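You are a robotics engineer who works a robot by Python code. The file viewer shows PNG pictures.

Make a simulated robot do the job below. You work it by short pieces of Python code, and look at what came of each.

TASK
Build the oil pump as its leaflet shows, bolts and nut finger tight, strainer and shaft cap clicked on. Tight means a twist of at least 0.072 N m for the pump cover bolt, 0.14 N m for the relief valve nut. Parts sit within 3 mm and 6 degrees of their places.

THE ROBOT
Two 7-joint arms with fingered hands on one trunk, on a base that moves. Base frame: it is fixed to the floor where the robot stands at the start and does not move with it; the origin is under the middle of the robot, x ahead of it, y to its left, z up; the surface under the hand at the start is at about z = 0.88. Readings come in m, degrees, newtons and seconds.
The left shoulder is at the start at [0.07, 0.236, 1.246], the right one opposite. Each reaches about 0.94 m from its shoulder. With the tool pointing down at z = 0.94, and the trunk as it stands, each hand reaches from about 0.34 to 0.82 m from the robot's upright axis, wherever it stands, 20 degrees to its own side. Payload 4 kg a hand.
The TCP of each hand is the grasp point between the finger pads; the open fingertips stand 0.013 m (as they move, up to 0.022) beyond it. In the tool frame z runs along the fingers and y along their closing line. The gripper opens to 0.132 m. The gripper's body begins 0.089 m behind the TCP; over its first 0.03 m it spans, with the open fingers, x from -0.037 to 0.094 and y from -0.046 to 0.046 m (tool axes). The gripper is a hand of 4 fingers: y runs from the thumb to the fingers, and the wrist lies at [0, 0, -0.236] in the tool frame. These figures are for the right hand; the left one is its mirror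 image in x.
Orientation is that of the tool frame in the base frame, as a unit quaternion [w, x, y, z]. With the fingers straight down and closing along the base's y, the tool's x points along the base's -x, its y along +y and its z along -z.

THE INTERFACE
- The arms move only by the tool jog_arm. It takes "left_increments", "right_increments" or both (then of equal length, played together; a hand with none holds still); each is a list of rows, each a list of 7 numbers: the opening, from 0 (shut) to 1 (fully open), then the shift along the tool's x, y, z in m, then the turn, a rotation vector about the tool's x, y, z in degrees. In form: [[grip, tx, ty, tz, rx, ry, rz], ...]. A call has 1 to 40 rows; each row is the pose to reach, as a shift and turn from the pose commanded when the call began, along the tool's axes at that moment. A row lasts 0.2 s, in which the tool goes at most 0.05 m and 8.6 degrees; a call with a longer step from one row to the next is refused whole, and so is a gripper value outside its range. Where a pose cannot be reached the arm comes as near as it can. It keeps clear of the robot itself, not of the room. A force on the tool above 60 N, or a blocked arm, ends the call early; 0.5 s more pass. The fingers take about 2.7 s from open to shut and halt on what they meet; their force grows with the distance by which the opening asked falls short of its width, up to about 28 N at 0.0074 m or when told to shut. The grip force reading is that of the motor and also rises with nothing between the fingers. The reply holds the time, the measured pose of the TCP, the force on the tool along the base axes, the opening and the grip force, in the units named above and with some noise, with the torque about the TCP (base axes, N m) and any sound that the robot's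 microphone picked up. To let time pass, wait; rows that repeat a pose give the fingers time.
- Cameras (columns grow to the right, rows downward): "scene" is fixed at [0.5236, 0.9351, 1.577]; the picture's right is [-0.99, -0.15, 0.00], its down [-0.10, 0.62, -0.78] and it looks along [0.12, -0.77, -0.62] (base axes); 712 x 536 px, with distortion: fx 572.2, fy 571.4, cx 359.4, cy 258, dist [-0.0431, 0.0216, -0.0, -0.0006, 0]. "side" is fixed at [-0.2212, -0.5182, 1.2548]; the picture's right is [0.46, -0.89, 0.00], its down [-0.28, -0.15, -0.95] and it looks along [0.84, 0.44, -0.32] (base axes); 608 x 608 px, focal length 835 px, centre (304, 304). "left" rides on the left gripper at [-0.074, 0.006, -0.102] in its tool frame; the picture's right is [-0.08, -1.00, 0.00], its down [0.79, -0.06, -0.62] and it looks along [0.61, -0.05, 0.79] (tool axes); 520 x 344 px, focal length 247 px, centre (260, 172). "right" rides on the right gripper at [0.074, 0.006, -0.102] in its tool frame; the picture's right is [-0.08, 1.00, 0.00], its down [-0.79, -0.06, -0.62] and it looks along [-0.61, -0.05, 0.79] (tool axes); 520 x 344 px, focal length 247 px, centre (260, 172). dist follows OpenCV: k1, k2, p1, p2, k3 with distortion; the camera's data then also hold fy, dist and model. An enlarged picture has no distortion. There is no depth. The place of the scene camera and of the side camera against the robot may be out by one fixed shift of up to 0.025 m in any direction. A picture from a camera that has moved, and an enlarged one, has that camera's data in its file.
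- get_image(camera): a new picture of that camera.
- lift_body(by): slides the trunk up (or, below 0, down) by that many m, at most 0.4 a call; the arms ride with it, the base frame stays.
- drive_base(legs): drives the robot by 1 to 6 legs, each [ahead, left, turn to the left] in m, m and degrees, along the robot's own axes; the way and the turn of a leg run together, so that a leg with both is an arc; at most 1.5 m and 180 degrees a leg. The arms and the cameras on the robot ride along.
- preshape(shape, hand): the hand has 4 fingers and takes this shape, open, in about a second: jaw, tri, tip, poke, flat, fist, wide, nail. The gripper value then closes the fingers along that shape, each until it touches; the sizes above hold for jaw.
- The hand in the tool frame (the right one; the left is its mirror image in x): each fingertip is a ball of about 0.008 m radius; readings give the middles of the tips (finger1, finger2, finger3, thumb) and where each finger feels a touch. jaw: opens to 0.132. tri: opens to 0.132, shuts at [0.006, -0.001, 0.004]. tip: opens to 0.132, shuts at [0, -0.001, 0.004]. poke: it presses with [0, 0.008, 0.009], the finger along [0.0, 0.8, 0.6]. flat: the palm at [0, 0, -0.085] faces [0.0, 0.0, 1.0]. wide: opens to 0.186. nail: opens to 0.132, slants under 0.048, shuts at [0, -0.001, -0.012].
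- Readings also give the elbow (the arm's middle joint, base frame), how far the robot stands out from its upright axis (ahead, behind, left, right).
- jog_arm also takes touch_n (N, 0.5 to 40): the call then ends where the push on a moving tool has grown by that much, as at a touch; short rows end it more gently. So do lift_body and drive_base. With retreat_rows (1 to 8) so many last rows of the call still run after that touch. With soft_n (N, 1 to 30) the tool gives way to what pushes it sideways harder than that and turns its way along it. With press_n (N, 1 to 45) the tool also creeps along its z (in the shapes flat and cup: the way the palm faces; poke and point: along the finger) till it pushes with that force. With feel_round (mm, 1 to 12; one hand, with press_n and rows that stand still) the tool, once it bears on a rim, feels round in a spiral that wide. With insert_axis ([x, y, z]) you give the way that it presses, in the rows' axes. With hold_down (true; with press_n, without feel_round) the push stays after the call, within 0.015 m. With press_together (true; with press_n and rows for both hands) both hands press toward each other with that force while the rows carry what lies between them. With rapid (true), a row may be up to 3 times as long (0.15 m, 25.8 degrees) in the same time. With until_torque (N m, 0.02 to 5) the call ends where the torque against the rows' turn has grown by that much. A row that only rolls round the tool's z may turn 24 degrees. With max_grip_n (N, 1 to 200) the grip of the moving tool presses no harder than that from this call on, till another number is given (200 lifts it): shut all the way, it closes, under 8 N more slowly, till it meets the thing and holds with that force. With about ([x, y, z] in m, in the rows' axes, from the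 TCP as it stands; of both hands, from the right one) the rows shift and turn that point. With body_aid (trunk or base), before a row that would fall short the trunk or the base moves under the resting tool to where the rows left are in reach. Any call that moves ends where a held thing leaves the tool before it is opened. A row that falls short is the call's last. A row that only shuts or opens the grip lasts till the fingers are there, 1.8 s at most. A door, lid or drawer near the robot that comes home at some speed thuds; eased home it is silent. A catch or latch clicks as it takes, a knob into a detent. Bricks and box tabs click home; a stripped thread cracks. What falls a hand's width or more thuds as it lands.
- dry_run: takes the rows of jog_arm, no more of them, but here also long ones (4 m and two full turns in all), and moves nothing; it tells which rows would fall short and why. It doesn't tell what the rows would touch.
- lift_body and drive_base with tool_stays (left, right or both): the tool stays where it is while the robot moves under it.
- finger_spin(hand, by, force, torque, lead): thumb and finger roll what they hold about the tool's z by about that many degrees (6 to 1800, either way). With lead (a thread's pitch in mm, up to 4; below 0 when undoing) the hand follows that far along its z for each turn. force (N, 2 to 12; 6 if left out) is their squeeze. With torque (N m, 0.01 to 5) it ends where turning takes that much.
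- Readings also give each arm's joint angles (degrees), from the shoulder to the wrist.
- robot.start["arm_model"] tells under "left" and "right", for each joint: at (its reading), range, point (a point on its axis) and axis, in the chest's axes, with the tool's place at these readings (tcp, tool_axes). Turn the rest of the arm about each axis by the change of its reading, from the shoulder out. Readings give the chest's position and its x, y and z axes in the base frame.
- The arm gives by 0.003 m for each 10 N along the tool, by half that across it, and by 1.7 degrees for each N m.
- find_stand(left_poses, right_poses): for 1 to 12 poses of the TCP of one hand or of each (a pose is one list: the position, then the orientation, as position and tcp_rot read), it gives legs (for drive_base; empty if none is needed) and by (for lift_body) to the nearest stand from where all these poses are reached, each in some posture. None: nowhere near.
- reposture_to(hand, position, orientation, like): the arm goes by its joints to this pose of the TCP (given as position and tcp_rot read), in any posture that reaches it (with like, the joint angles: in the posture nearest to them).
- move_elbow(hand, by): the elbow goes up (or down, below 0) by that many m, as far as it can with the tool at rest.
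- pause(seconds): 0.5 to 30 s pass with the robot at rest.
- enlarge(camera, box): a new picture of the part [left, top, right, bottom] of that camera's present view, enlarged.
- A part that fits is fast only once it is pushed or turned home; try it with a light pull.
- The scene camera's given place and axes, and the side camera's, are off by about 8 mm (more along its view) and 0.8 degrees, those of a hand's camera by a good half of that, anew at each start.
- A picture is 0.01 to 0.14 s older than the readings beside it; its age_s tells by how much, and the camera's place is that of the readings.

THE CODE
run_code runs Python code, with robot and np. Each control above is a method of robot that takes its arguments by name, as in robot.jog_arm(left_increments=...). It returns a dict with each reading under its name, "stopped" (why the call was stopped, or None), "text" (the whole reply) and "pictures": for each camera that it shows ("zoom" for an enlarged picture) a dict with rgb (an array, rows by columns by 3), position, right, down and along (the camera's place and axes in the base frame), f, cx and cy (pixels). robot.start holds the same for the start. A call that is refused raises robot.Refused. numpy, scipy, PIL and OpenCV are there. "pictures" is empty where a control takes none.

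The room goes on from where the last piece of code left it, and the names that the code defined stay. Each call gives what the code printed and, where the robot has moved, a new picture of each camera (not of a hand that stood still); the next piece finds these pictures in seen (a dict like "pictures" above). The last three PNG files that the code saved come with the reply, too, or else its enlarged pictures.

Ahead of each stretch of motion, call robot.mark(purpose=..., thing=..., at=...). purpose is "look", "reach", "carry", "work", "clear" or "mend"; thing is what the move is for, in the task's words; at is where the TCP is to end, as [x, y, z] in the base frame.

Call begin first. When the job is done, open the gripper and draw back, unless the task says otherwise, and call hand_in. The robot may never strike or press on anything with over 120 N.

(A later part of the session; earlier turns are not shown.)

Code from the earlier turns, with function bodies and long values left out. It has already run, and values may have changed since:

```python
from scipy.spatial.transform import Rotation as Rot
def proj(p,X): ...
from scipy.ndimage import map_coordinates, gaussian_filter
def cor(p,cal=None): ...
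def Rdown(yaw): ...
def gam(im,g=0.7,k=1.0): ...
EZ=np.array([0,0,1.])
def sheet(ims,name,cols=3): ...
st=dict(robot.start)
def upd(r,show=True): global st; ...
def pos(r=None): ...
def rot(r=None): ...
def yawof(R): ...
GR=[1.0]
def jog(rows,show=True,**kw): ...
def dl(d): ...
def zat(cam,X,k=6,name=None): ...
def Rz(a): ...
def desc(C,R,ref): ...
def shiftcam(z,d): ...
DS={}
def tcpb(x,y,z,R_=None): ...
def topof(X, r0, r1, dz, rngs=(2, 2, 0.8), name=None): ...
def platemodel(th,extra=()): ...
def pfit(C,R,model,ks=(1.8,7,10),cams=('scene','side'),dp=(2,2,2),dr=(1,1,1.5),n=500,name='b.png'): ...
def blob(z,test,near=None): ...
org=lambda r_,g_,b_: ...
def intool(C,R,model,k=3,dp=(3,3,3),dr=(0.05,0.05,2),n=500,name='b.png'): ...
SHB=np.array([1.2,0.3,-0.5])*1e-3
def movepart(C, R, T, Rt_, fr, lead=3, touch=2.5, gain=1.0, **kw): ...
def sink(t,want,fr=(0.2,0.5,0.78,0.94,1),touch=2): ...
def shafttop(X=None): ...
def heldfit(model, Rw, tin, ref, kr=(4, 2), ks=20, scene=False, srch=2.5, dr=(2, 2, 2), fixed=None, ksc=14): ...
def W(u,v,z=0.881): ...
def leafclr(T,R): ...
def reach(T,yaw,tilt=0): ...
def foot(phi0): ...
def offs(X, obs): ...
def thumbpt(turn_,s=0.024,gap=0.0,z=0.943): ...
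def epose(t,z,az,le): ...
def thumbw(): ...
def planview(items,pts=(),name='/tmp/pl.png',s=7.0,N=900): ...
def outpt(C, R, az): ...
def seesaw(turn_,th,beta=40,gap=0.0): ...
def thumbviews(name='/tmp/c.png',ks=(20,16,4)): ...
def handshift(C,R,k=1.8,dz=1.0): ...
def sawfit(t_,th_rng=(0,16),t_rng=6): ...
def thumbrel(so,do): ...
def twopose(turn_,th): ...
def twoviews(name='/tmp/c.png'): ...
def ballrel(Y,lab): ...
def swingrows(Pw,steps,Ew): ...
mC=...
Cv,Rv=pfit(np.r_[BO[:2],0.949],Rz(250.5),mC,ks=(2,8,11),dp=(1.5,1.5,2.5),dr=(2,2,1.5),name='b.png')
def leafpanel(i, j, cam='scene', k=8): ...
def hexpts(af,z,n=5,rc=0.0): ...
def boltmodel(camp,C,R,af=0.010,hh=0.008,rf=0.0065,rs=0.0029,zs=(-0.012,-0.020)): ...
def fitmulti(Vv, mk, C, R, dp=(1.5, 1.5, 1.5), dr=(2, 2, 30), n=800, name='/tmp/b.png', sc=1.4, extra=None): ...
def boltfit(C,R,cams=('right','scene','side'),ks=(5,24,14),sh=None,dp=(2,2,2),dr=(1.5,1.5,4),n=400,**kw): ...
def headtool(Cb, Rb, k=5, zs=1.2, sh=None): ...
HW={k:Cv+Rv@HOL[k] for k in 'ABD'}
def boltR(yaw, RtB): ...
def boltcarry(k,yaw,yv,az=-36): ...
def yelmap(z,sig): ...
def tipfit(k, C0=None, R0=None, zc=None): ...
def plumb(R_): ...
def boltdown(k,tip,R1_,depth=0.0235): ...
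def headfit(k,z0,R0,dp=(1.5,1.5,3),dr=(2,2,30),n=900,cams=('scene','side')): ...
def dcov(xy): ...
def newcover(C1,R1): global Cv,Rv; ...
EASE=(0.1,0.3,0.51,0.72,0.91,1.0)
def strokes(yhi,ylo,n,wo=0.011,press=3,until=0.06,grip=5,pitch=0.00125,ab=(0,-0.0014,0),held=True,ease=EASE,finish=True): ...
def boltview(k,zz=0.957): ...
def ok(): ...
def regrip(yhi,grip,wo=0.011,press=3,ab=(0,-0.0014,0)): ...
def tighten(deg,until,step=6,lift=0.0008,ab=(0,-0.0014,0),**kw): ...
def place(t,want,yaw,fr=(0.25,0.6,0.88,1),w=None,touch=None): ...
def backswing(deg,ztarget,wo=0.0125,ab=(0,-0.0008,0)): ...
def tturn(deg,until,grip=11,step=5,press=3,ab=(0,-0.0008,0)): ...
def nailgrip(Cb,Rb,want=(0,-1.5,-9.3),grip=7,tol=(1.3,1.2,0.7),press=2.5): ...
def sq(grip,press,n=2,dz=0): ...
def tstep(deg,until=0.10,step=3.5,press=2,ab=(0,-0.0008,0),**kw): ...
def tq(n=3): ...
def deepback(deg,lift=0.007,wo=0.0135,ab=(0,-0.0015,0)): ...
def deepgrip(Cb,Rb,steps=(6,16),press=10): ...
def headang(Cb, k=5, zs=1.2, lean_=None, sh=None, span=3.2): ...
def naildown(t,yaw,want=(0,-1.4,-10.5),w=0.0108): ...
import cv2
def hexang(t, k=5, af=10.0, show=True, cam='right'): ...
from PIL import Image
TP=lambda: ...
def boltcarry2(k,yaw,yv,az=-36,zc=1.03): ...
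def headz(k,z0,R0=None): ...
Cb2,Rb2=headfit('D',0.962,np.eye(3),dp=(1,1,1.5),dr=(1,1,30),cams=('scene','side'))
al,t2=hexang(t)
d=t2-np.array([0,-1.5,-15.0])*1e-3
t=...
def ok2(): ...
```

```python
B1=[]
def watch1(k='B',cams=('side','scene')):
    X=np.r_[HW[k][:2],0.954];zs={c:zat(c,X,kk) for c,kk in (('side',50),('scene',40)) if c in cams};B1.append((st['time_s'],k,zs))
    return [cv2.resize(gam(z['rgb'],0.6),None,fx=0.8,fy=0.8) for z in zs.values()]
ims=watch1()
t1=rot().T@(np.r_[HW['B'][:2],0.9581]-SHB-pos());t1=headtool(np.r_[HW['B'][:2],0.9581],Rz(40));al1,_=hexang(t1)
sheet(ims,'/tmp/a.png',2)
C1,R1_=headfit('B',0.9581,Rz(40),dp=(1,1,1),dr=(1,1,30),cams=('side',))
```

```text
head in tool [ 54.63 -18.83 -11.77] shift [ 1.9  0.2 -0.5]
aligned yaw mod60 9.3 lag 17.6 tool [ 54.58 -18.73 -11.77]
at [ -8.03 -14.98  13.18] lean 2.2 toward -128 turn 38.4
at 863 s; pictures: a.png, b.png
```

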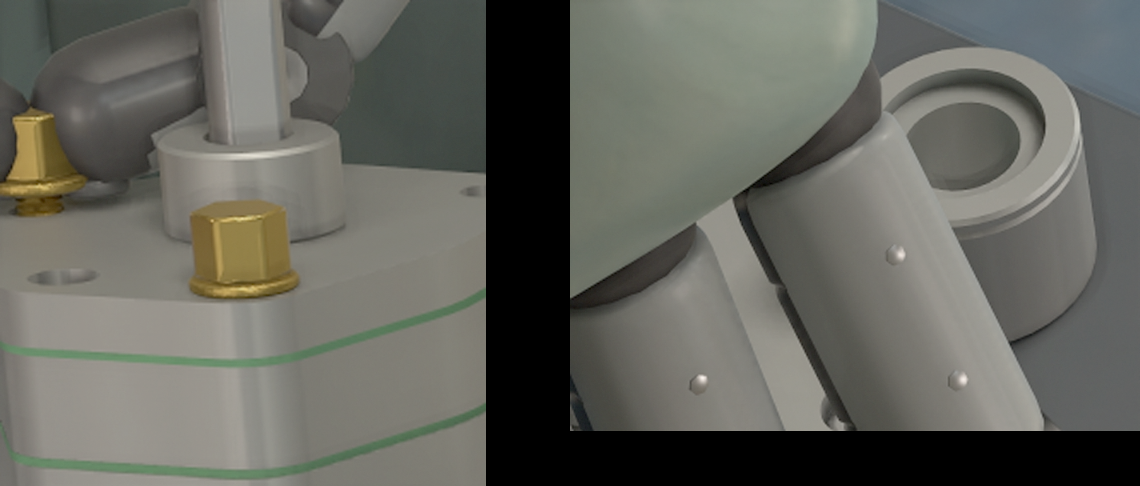

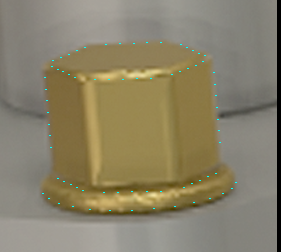

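```python
def ang1(k='B',z=0.9581):
    t1=rot().T@(np.r_[HW[k][:2],z]-SHB-pos());t1=headtool(np.r_[HW[k][:2],z],Rz(40));return hexang(t1)[0]
def gapview(k,name='/tmp/a.png'):
    X=np.r_[HW[k][:2],0.955];z=zat('side',X,30);z2=zat('right',X-SHB,4)
    sheet([cv2.resize(gam(z['rgb'],0.6),(760,760)),cv2.resize(gam(z2['rgb'],0.6),(832,550))],name,2)
for i in range(2):
    r=strokes(146.5,51,2,pitch=0.001,until=0.06,press=2,wo=0.0115,ab=(0,-0.0015,0),finish=False);print(ok2());ang1()
    if not ok2(): break
gapview('D')
```

```text
t 870.7 p [0.7768 0.4845 0.9463] yaw 51.0 tilt [0.   0.26] F [3.5, -2.1, 4.3] w 0.0027 gf 5.3 | stop: None
    ["right joints allow a turn about the tool's z of: [140.0, -230.0]"]
torque [0.0, 0.01, 0.02] tips [[23.0, 82.0, 2.0], [0.0, 7.0, -12.0], [-23.0, 82.0, 1.0], [-0.0, -12.0, -14.0]]
True
head in tool [ 54.79 -19.9  -13.69] shift [ 2.5 -0.5 -1.6]
aligned yaw mod60 22.7 lag -28.3 tool [ 55.01 -19.96 -13.69]
t 882.2 p [0.7762 0.484  0.9445] yaw 51.0 tilt [-0.05  0.1 ] F [1.6, -2.3, 2.9] w 0.0041 gf 5.2 | stop: None
    ["right joints allow a turn about the tool's z of: [140.0, -230.0]"]
torque [0.0, 0.01, 0.0] tips [[23.0, 88.0, -1.0], [0.0, 6.0, -14.0], [-23.0, 90.0, -2.0], [0.0, -12.0, -14.0]]
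True
head in tool [ 54.37 -20.09 -14.56] shift [ 2.7 -0.2 -0.9]
aligned yaw mod60 27.6 lag -23.4 tool [ 54.22 -20.35 -14.56]
at 887 s; pictures: scene, side, b.png, a.png
```

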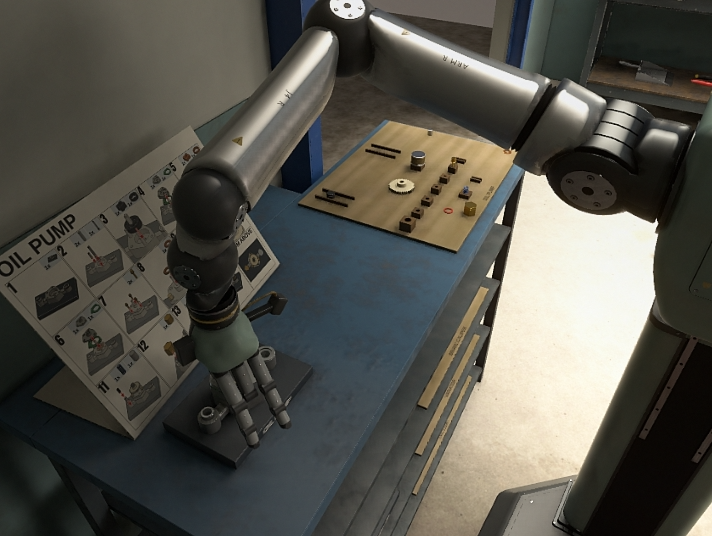

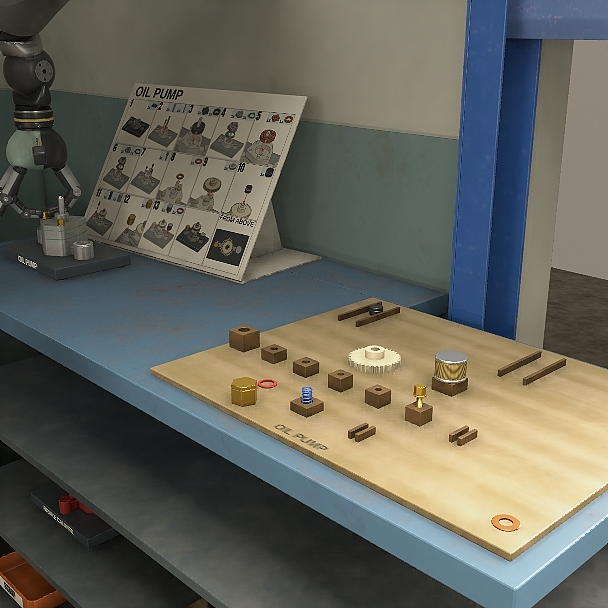

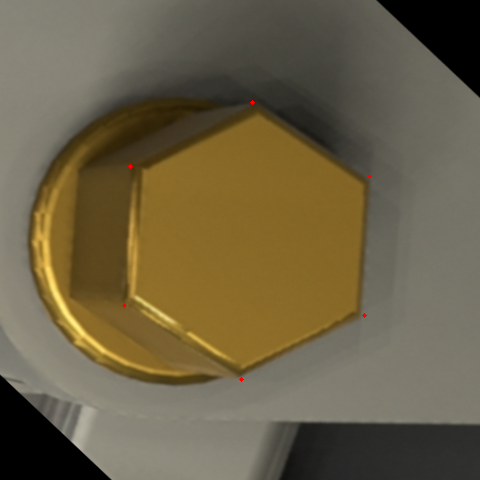

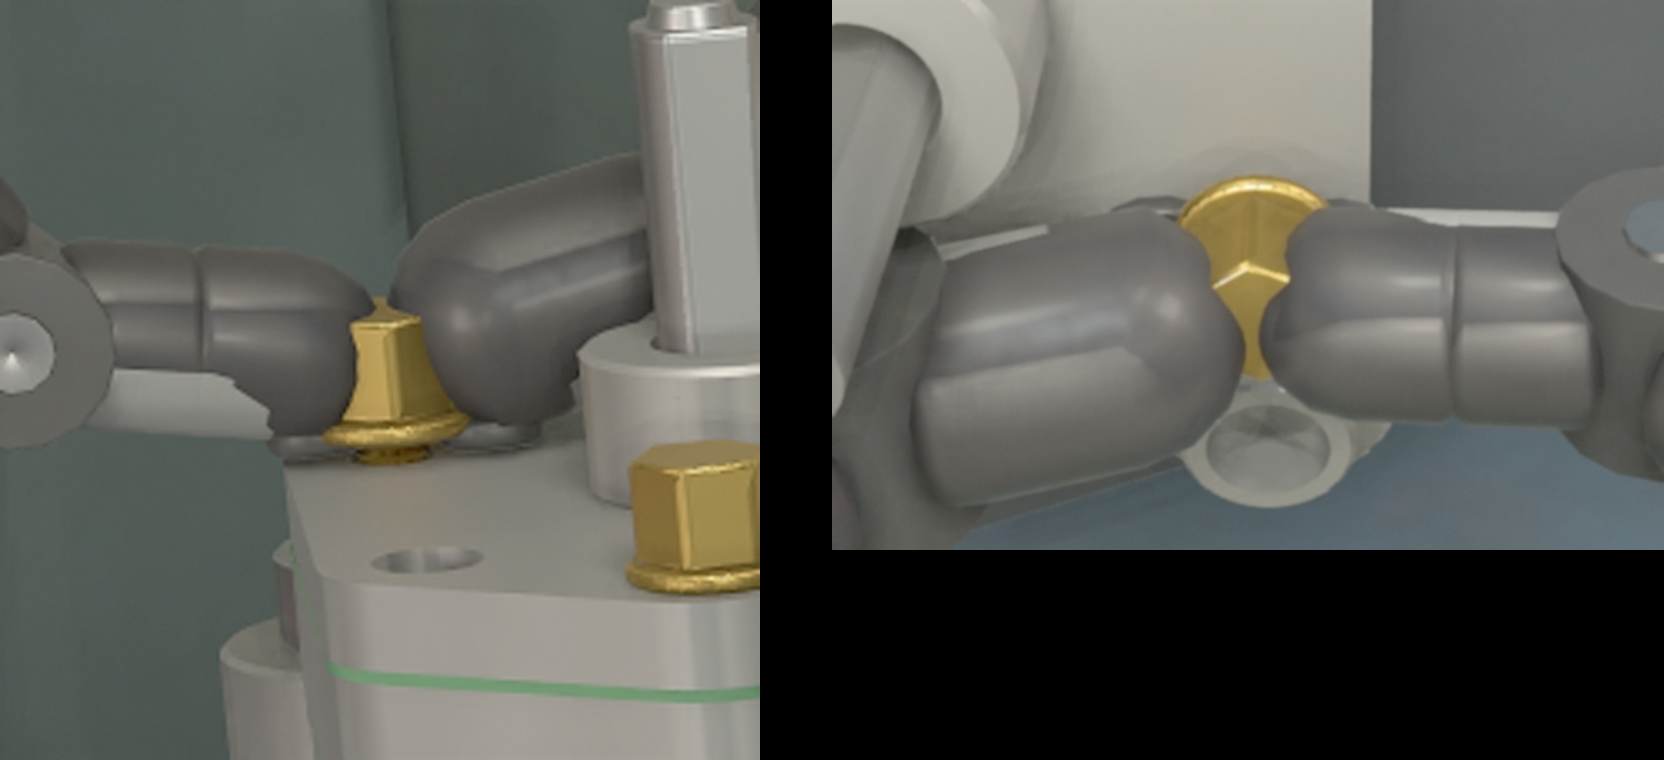

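```python
for i in range(3):
    r=upd(robot.pause(seconds=1.0),False);print(st['time_s'],st['right_ft_force'],st.get('right_mean force'),st.get('right_touch'),[x for x in st['text'].split('\n') if 'sound' in x]);ang1()
C1,R1_=pfit(Cv,Rv,mC,cams=('side',),dp=(0.3,0.3,0.3))[:2];desc(C1,R1_,Cv)
X=np.r_[Cv[:2],0.935];z=zat('side',X,10);Image.fromarray(gam(z['rgb'],0.6)).resize((1216,1216)).save('/tmp/a.png')
```

```text
891.4 [2.0, -1.6, 3.1] [2.11, -1.96, 3.19] None []
head in tool [ 54.46 -19.86 -14.53] shift [ 2.7 -0.4 -0.7]
aligned yaw mod60 33.1 lag -18.4 tool [ 54.46 -20.12 -14.53]
893.8 [1.8, -1.1, 3.0] [2.38, -1.79, 3.7] [None, [-0.0003, 0.0033, -0.0112], None, [0.0005, -0.008, -0.0074]] []
head in tool [ 54.38 -19.92 -14.28] shift [ 2.6 -0.4 -0.5]
aligned yaw mod60 34.8 lag -16.6 tool [ 54.44 -20.22 -14.28]
898.7 [2.0, -1.4, 3.2] [2.44, -1.64, 3.29] [None, [0.0004, 0.0033, -0.0123], None, [0.0009, -0.0084, -0.0066]] []
head in tool [ 54.46 -19.87 -14.6 ] shift [ 2.7 -0.4 -0.8]
aligned yaw mod60 38.1 lag -13.3 tool [ 54.5  -20.13 -14.6 ]
at [-0.14  0.05 -0.18] lean 0.2 toward -118 turn 249.4
at 902 s; pictures: scene, side, b.png, b.png, a.png
```

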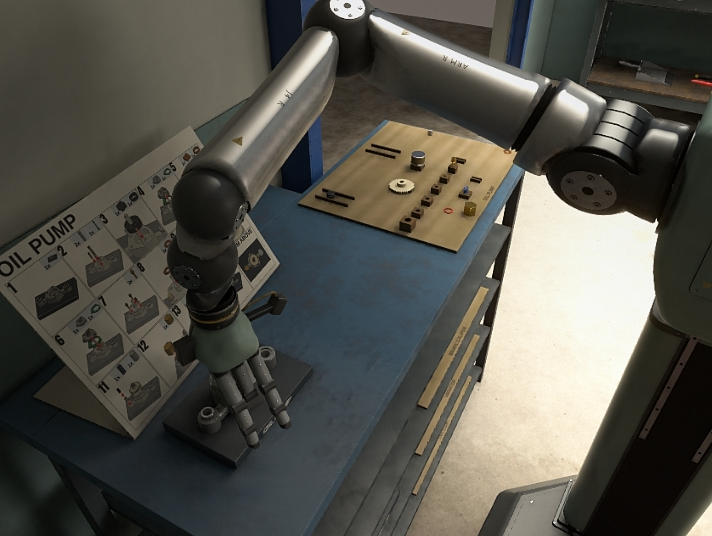

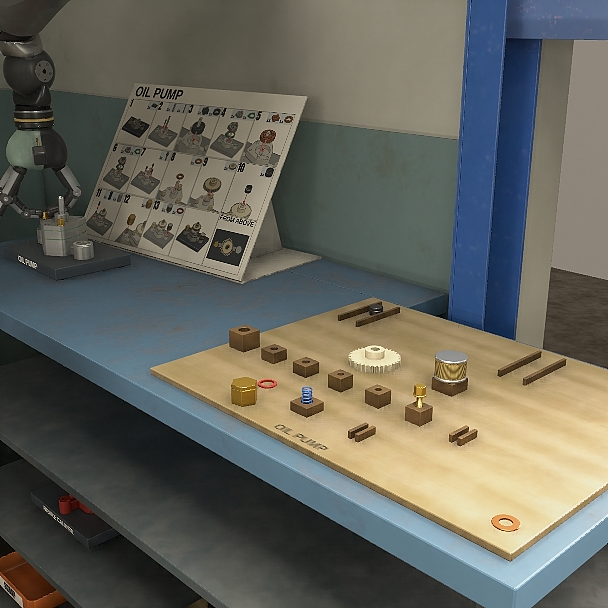

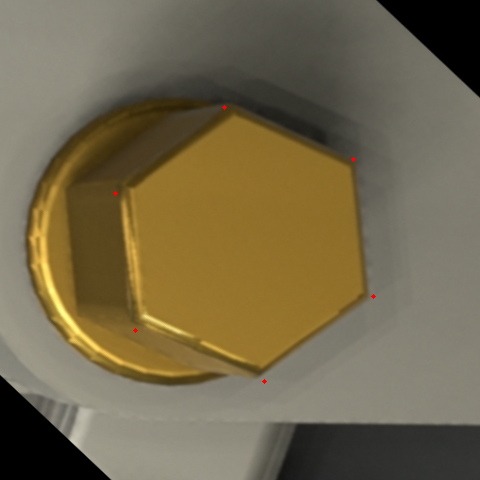

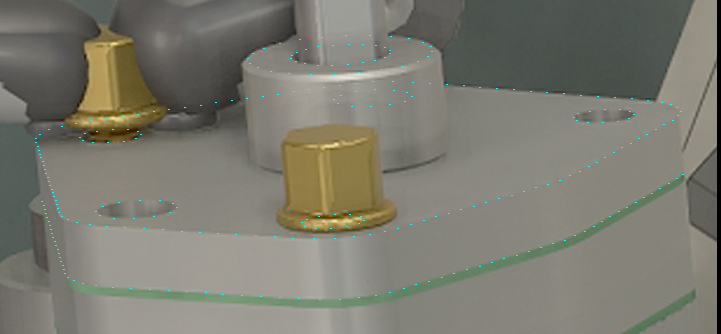

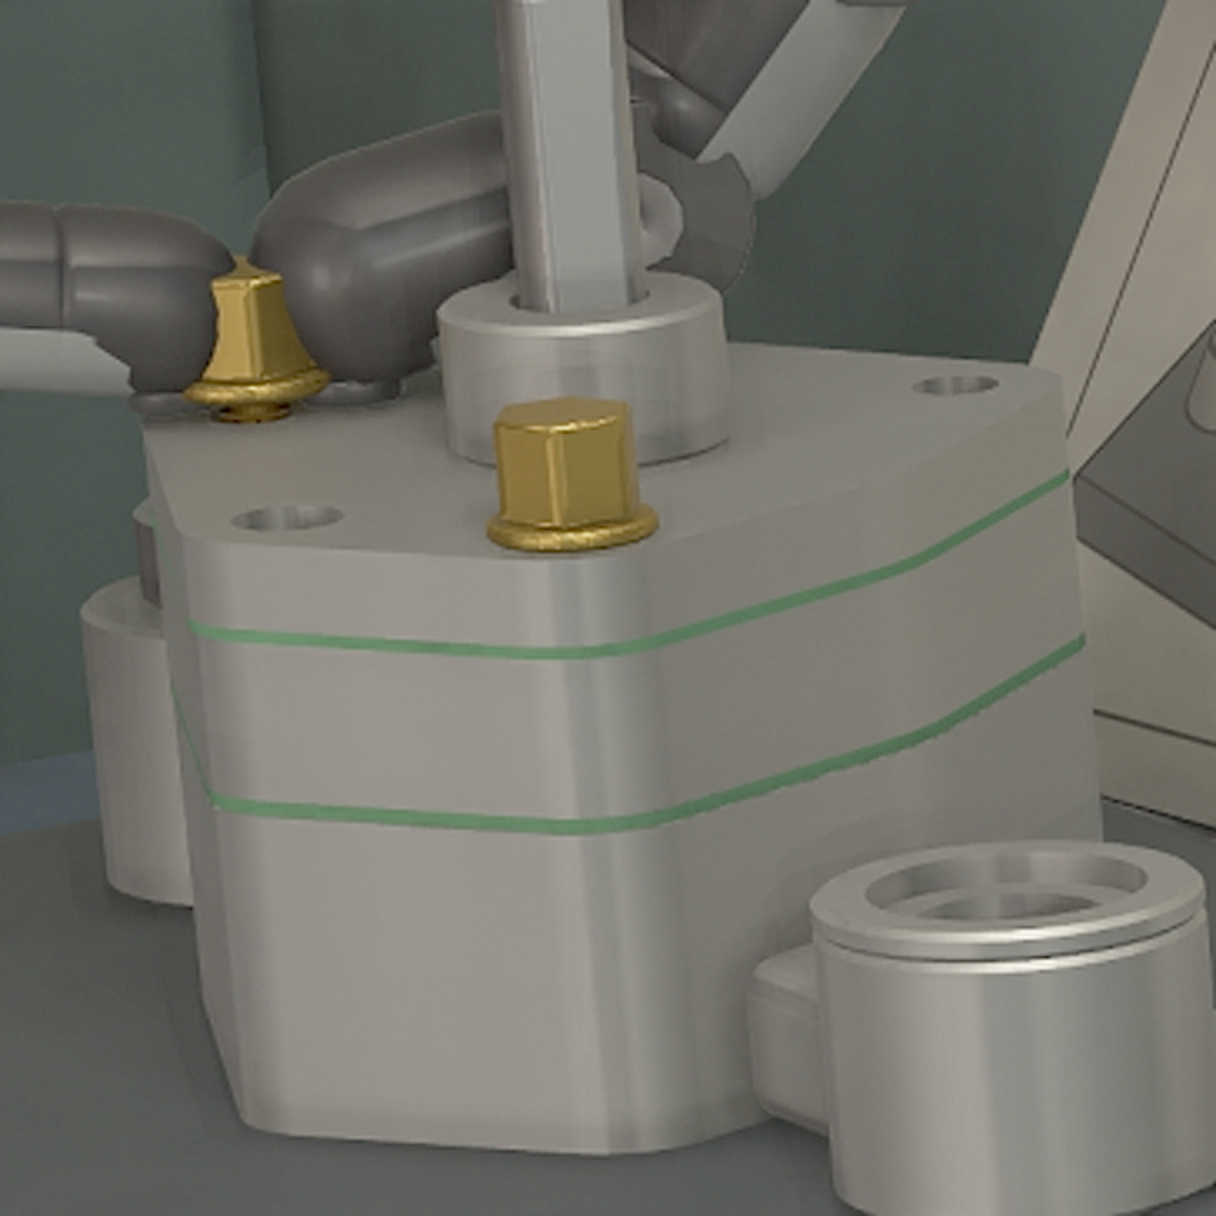

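```python
def flangez(k,z0=0.003):
    # gap under the flange, from the side camera: the gold outline's lowest point
    X=np.r_[HW[k][:2],HW[k][2]+z0];z=shiftcam(zat('side',X,40),DS['side']);q=cor(z);camp=q['position']
    v=camp-X;v[2]=0;v/=np.linalg.norm(v);e=np.cross(EZ,v);best=None
    a=np.radians(np.linspace(-75,75,31));o=np.cos(a)[:,None]*v+np.sin(a)[:,None]*e
    gx,gy=yelmap(z,1.5)
    for s in np.arange(-1.2,1.25,0.1):
        for g in np.arange(-0.6,5,0.05):
            Pn=HW[k]+e*s*1e-3+[0,0,g*1e-3+0.0002]+o*0.0062;uv=proj(q,Pn);nn=proj(q,Pn+(o*0.5-EZ)*1e-4)-uv;nn/=np.linalg.norm(nn,axis=1)[:,None];co=[uv[:,1]-0.5,uv[:,0]-0.5]
            sc=(map_coordinates(gx,co,order=1)*nn[:,0]+map_coordinates(gy,co,order=1)*nn[:,1]).mean()
            if best is None or sc<best[0]: best=(sc,s,g)
    print('gap',k,round(best[2],2),'side',round(best[1],2),'score',round(best[0],3));return best[2]
flangez('B');flangez('D')
for i in range(2):
    r=strokes(146.5,51,2,pitch=0.001,until=0.06,press=2,wo=0.0115,ab=(0,-0.0015,0),finish=False);print(ok2())
    if not ok2(): break
flangez('D');gapview('D')
```

```text
gap B -0.35 side 0.0 score -0.156
gap D 1.85 side 0.4 score -0.087
t 910.0 p [0.779  0.4853 0.9464] yaw 50.4 tilt [0.21 0.1 ] F [6.6, 2.1, 2.9] w 0.0019 gf 5.1 | stop: None
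    ['right_touch: [-, [0.0016, 0.0022, -0.009], -, [0.0015, -0.0061, -0.0054]]', "right joints allow a turn about the tool's z of: [140.0, -230.0]"]
torque [0.0, 0.02, 0.02] tips [[23.0, 81.0, 1.0], [0.0, 5.0, -13.0], [-24.0, 82.0, 1.0], [0.0, -11.0, -12.0]]
False
gap D 1.65 side 1.1 score -0.088
at 910 s; pictures: scene, side, a.png
```

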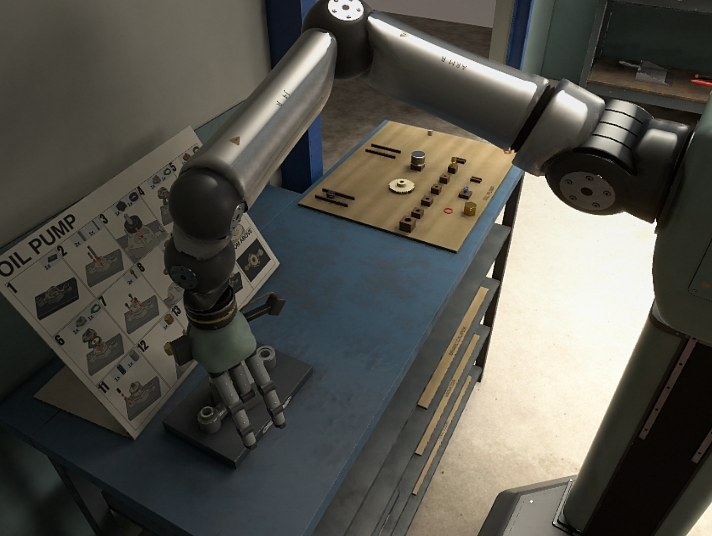

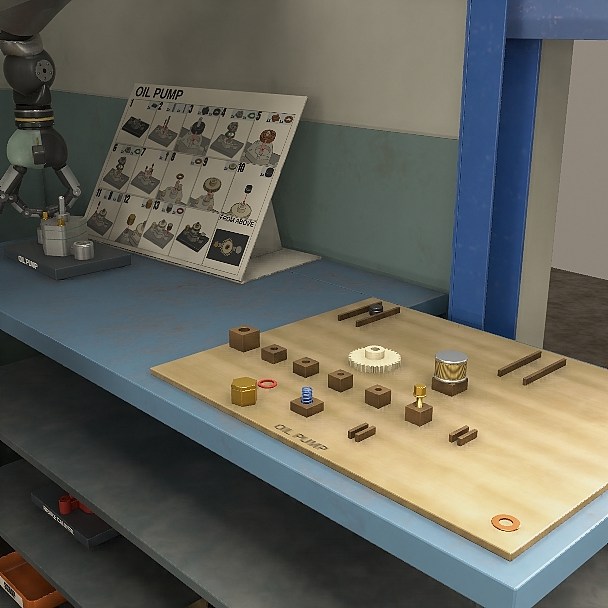

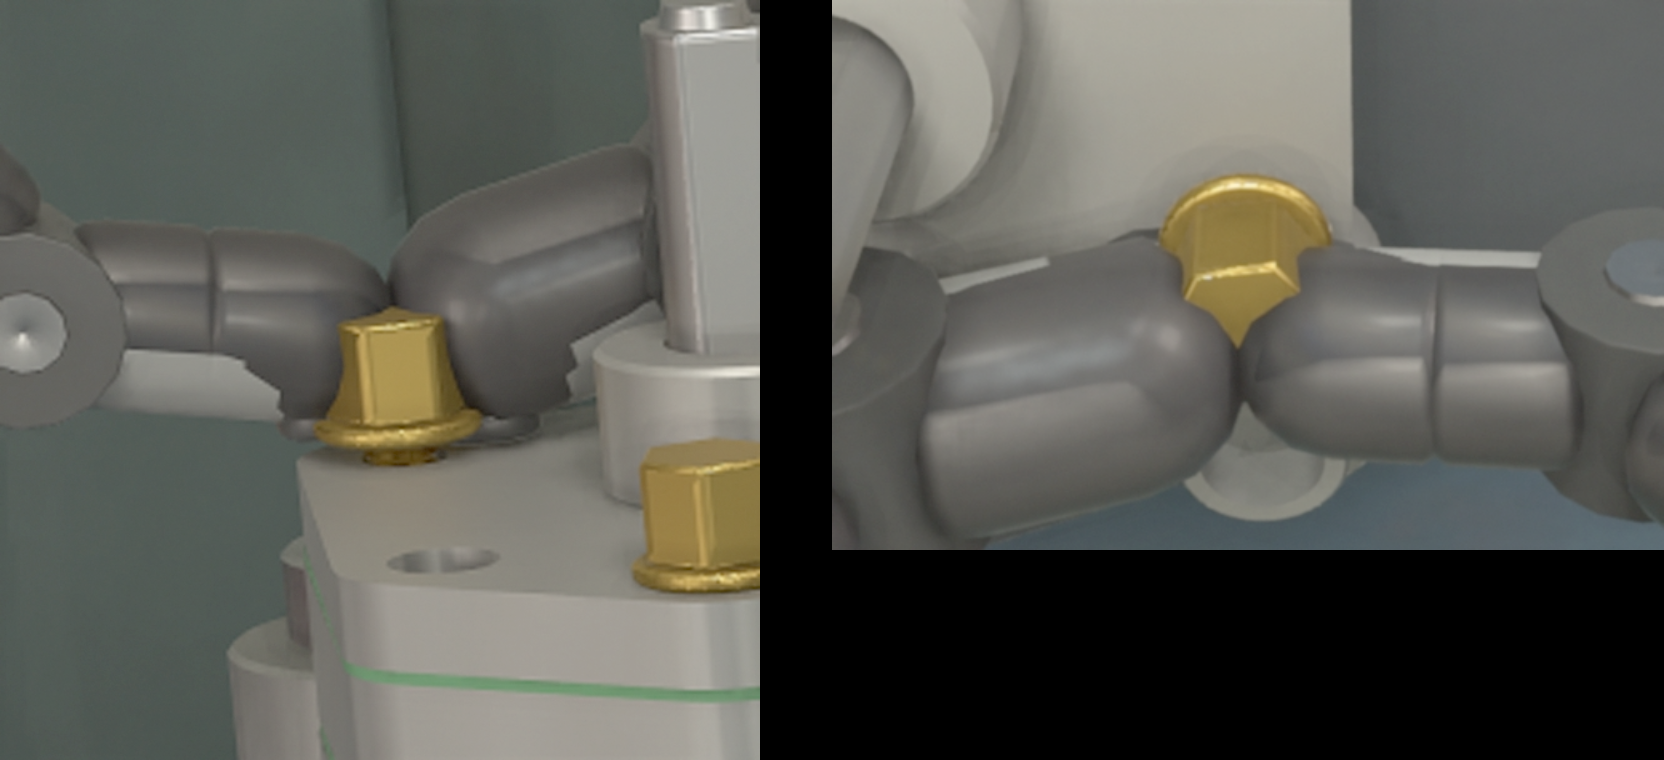

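```python
def swingto(C,yaw,want,wo=0.0125,sh=(0.0024,-0.0012,-0.0006)):
    # open, swing back about the bolt and land with its head's top at want (mm, tool)
    R0_=rot();R1=Rdown(yaw);T=np.array(C)-sh-R1@np.array(want)*1e-3;d=T-pos();rv=np.degrees(Rot.from_matrix(R0_.T@R1).as_rotvec());m=np.linalg.norm(rv);g=wo/0.132
    fr=EASE if m>75 else (0.2,0.5,0.8,1) if m>30 else (0.5,1);yv=rv.copy();yv[:2]=0
    rows=[[g,0,0,0,0,0,0]]+[[g]+dl(d*min(1,2*f))+[float(v) for v in yv*f] for f in fr]
    return jog(rows)
Cb2=np.r_[HW['D'][:2],0.9487+0.0115]
robot.mark(purpose='mend',thing='pump cover bolt',at=[0.776,0.481,0.951])
swingto(Cb2,150,(0,-1.5,-9.3))
t=headtool(Cb2,Rb2);al,t2=hexang(t);print(TP())
C1,R1_=pfit(Cv,Rv,mC)[:2];desc(C1,R1_,Cv)
```

```text
Traceback (most recent call last):
  File "code416", line 9, in <module>
    swingto(Cb2,150,(0,-1.5,-9.3))
    ~~~~~~~^^^^^^^^^^^^^^^^^^^^^^^
  File "code416", line 6, in swingto
    return jog(rows)
  File "code23", line 56, in jog
    r=robot.jog_arm(**{H+'_increments':rows},**kw);GR[0]=rows[-1][0];return upd(r,show)
Refused: row 3 steps farther than a row can; nothing moved
at 910 s; pictures: scene, side
```

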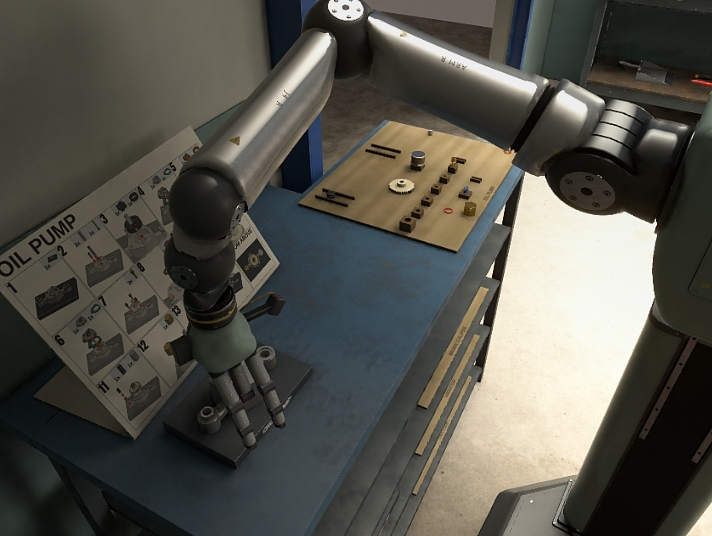

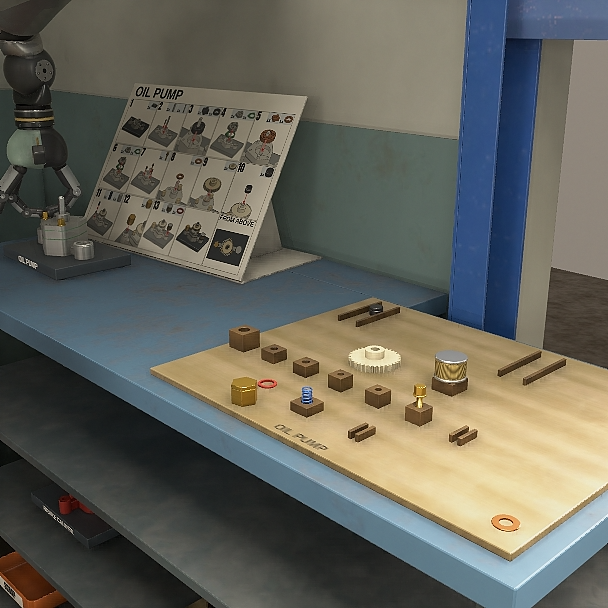

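```python
def swingto(C,yaw,want,wo=0.0125,sh=(0.0024,-0.0012,-0.0006),gain=1.0):
    # open, centre, and swing back about the bolt, to land with its head's top at want (mm, tool)
    R0_=rot();want=np.array(want)*1e-3;T=np.array(C)-sh-R0_@want;d=np.array(dl(T-pos()));d[:2]*=gain;m=(yaw-yawof(R0_)+180)%360-180;g=wo/0.132
    fr=EASE if abs(m)>75 else (0.2,0.5,0.8,1) if abs(m)>30 else (0.5,1)
    rows=[[g,0,0,0,0,0,0],[g,float(d[0]),float(d[1]),float(d[2]*0.4),0,0,float(-np.sign(m)*min(4,abs(m)/3))]]+[[g,float(d[0]),float(d[1]),float(d[2]*min(1,0.4+2*f)),0,0,float(-m*f)] for f in fr]
    return jog(rows,about=[float(want[0]),float(want[1]),0])
swingto(Cb2,150,(0,-1.5,-9.3))
t=headtool(Cb2,Rb2);al,t2=hexang(t);print(TP())
C1,R1_=pfit(Cv,Rv,mC)[:2];desc(C1,R1_,Cv)
```

```text
Traceback (most recent call last):
  File "code417", line 7, in <module>
    swingto(Cb2,150,(0,-1.5,-9.3))
    ~~~~~~~^^^^^^^^^^^^^^^^^^^^^^^
  File "code417", line 6, in swingto
    return jog(rows,about=[float(want[0]),float(want[1]),0])
  File "code23", line 56, in jog
    r=robot.jog_arm(**{H+'_increments':rows},**kw);GR[0]=rows[-1][0];return upd(r,show)
Refused: row 4 steps farther than a row can; nothing moved
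at 910 s; pictures: scene, side
```

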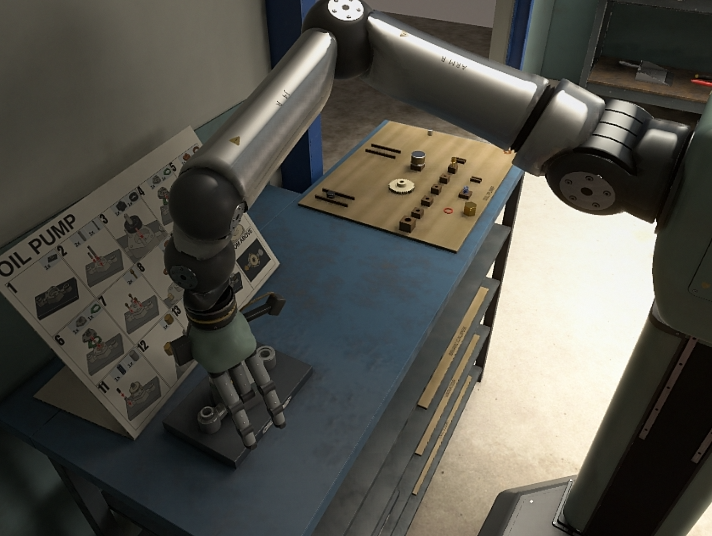

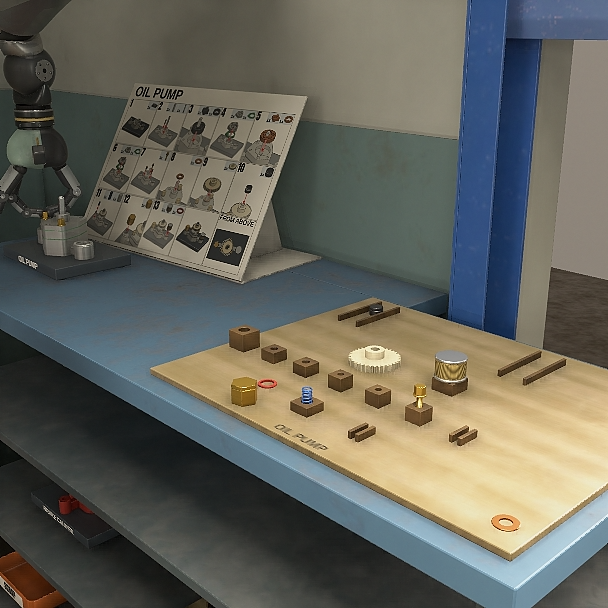

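```python
def swingto(C,yaw,want,wo=0.0125,sh=(0.0024,-0.0012,-0.0006),gain=1.0):
    # open, centre, and swing back about the bolt, to land with its head's top at want (mm, tool)
    R0_=rot();want=np.array(want)*1e-3;T=np.array(C)-sh-R0_@want;d=np.array(dl(T-pos()));d[:2]*=gain;m=(yaw-yawof(R0_)+180)%360-180;g=wo/0.132
    fr=EASE if abs(m)>75 else (0.2,0.5,0.8,1) if abs(m)>30 else (0.5,1);d=[float(v) for v in d]
    rows=[[g,0,0,0,0,0,0],[g]+d+[0,0,float(-np.sign(m)*min(3,abs(m)/3))]]+[[g]+d+[0,0,float(-m*f)] for f in fr]
    return jog(rows,about=[float(want[0]),float(want[1]),0])
swingto(Cb2,150,(0,-1.5,-9.3))
t=headtool(Cb2,Rb2);al,t2=hexang(t);print(TP())
C1,R1_=pfit(Cv,Rv,mC)[:2];desc(C1,R1_,Cv)
```

```text
t 914.0 p [0.7734 0.4799 0.9482] yaw 150.3 tilt [-0.25 -0.05] F [3.1, 3.0, 0.2] w 0.0109 gf 0.1 | stop: None
    ['right_touch: [-, -, -, [0.0009, -0.0071, -0.0118]]', "right joints allow a turn about the tool's z of: [240.0, -130.0]"]
head in tool [  3.3   -3.66 -12.42] shift [ 1.  -0.4 -0.4]
aligned yaw mod60 38.2 lag 7.9 tool [  3.15  -3.59 -12.42]
[[0.2, 11.5, -11.9], [0.4, -15.4, -14.2]]
at [ 0.43 -1.49  0.07] lean 0.3 toward -100 turn 249.2
at 914 s; pictures: scene, right, side, b.png, b.png
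```

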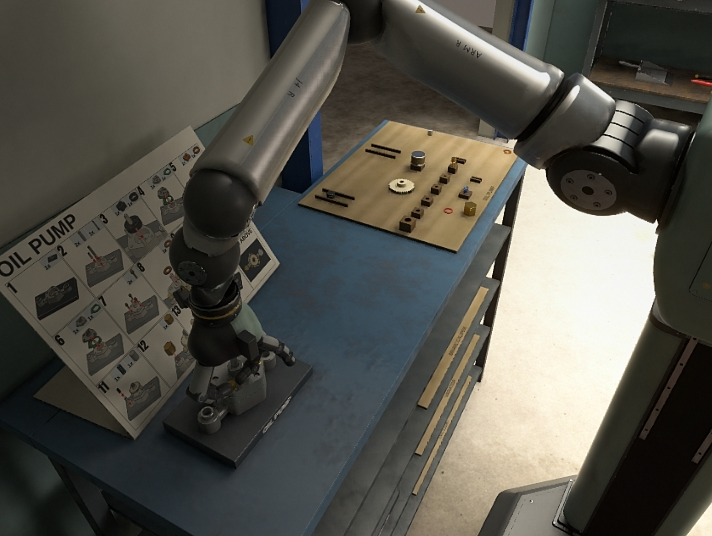

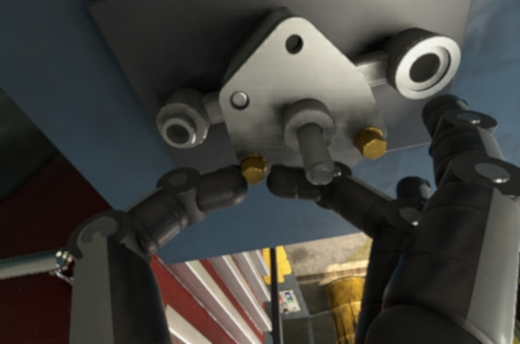

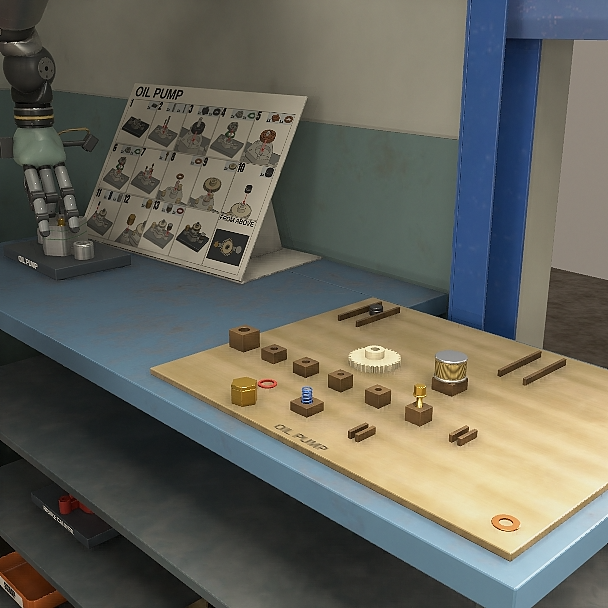

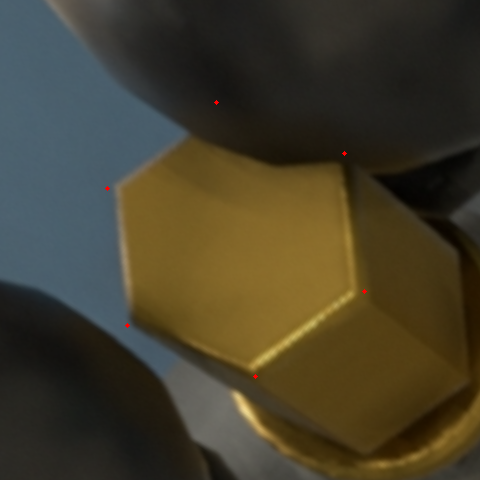

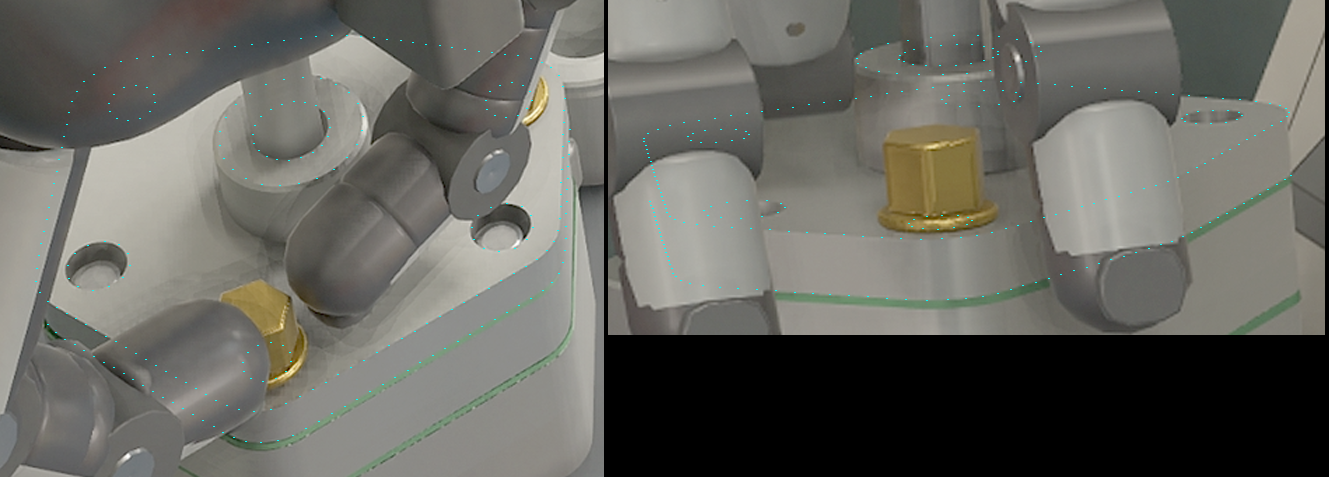

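```python
r=jog([[GR[0],0.0028*f,-0.0024*f,-0.003*f,0,0,0] for f in (0.6,1)])
C1,R1_=pfit(Cv,Rv,mC)[:2];desc(C1,R1_,Cv);newcover(C1,R1_);Cb2=np.r_[HW['D'][:2],0.9487+0.0115]
t=headtool(Cb2,Rb2);al,t2=hexang(t);print(TP())
```

```text
t 914.9 p [0.7768 0.479  0.9526] yaw 150.3 tilt [-0.22  0.06] F [0.6, 1.0, 0.6] w 0.0105 gf 0.0 | stop: None
    ['right_touch: [-, -, -, [0.0012, -0.0058, -0.0078]]', "right joints allow a turn about the tool's z of: [240.0, -130.0]"]
at [ 0.54 -1.54  0.04] lean 0.2 toward -112 turn 249.5
head in tool [-0.77 -2.62 -8.14] shift [ 2.  -2.1 -0.5]
aligned yaw mod60 36.2 lag 5.9 tool [-0.71 -2.3  -8.14]
[[0.2, 11.5, -11.9], [0.0, -14.3, -14.0]]
at 915 s; pictures: scene, right, side, b.png, b.png
```

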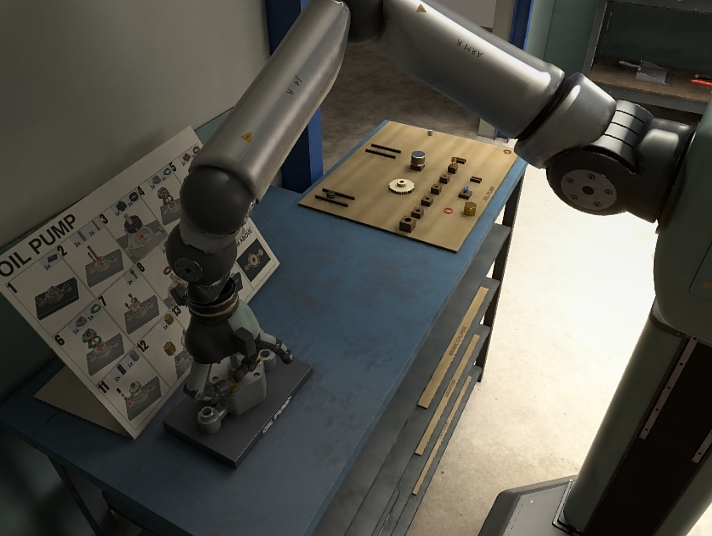

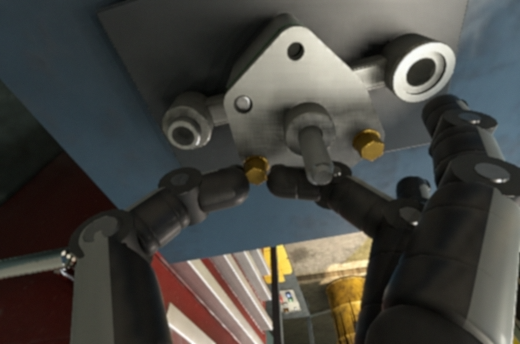

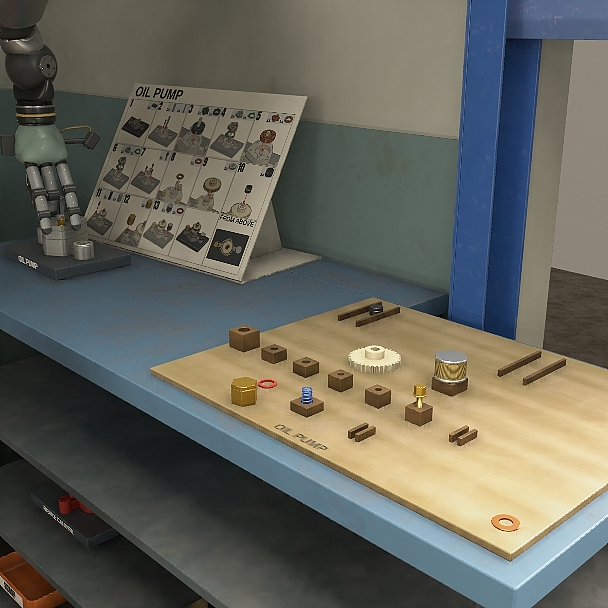

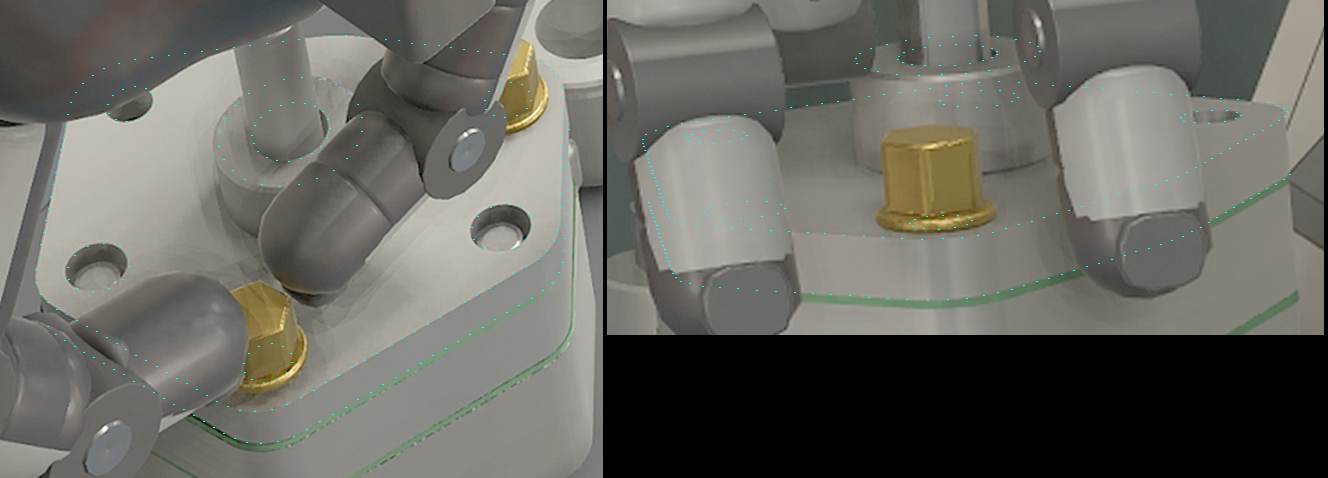

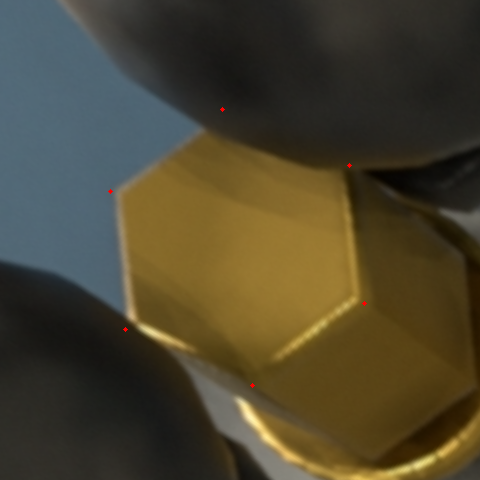

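```python
robot.mark(purpose='work',thing='pump cover bolt',at=[0.777,0.480,0.949])
r=jog([[GR[0],-0.0002,-0.0005,0.0012,0,0,0],[0,-0.0002,-0.0005,0.0012,0,0,0]],press_n=3.5,max_grip_n=3.5);print(TP(),st.get('right_touch'),ok2())
if ok2(): r=strokes(154,52,1,pitch=0.001,until=0.06,press=3.5,grip=3.5,wo=0.0135,ab=(0,-0.0015,0));print(ok2())
flangez('D');gapview('D')
```

```text
t 916.6 p [0.7766 0.4818 0.9467] yaw 150.3 tilt [-0.22  0.06] F [-0.3, -0.6, 2.6] w 0.0075 gf 3.2 | stop: None
    ['right_touch: [-, [-0.0009, 0.0052, -0.0106], -, [0.0007, -0.0055, -0.0117]]', "right joints allow a turn about the tool's z of: [240.0, -130.0]"]
[[-0.4, 11.0, -10.9], [-0.3, -12.7, -13.1]] [None, [-0.0009, 0.0052, -0.0106], None, [0.0007, -0.0055, -0.0117]] True
t 922.8 p [0.7765 0.4824 0.943 ] yaw 51.7 tilt [-0.15  0.05] F [2.1, -0.9, 4.6] w 0.008 gf 3.7 | stop: None
    ['right_touch: [-, [0.0, 0.0041, -0.0073], -, [-0.0001, -0.0083, -0.0074]]', "right joints allow a turn about the tool's z of: [140.0, -220.0]"]
torque [0.0, -0.02, 0.02] tips [[23.0, 88.0, -2.0], [0.0, 11.0, -12.0], [-23.0, 95.0, -6.0], [-0.0, -13.0, -13.0]]
True
gap D 0.25 side 0.7 score -0.061
at 924 s; pictures: scene, right, side, a.png
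```

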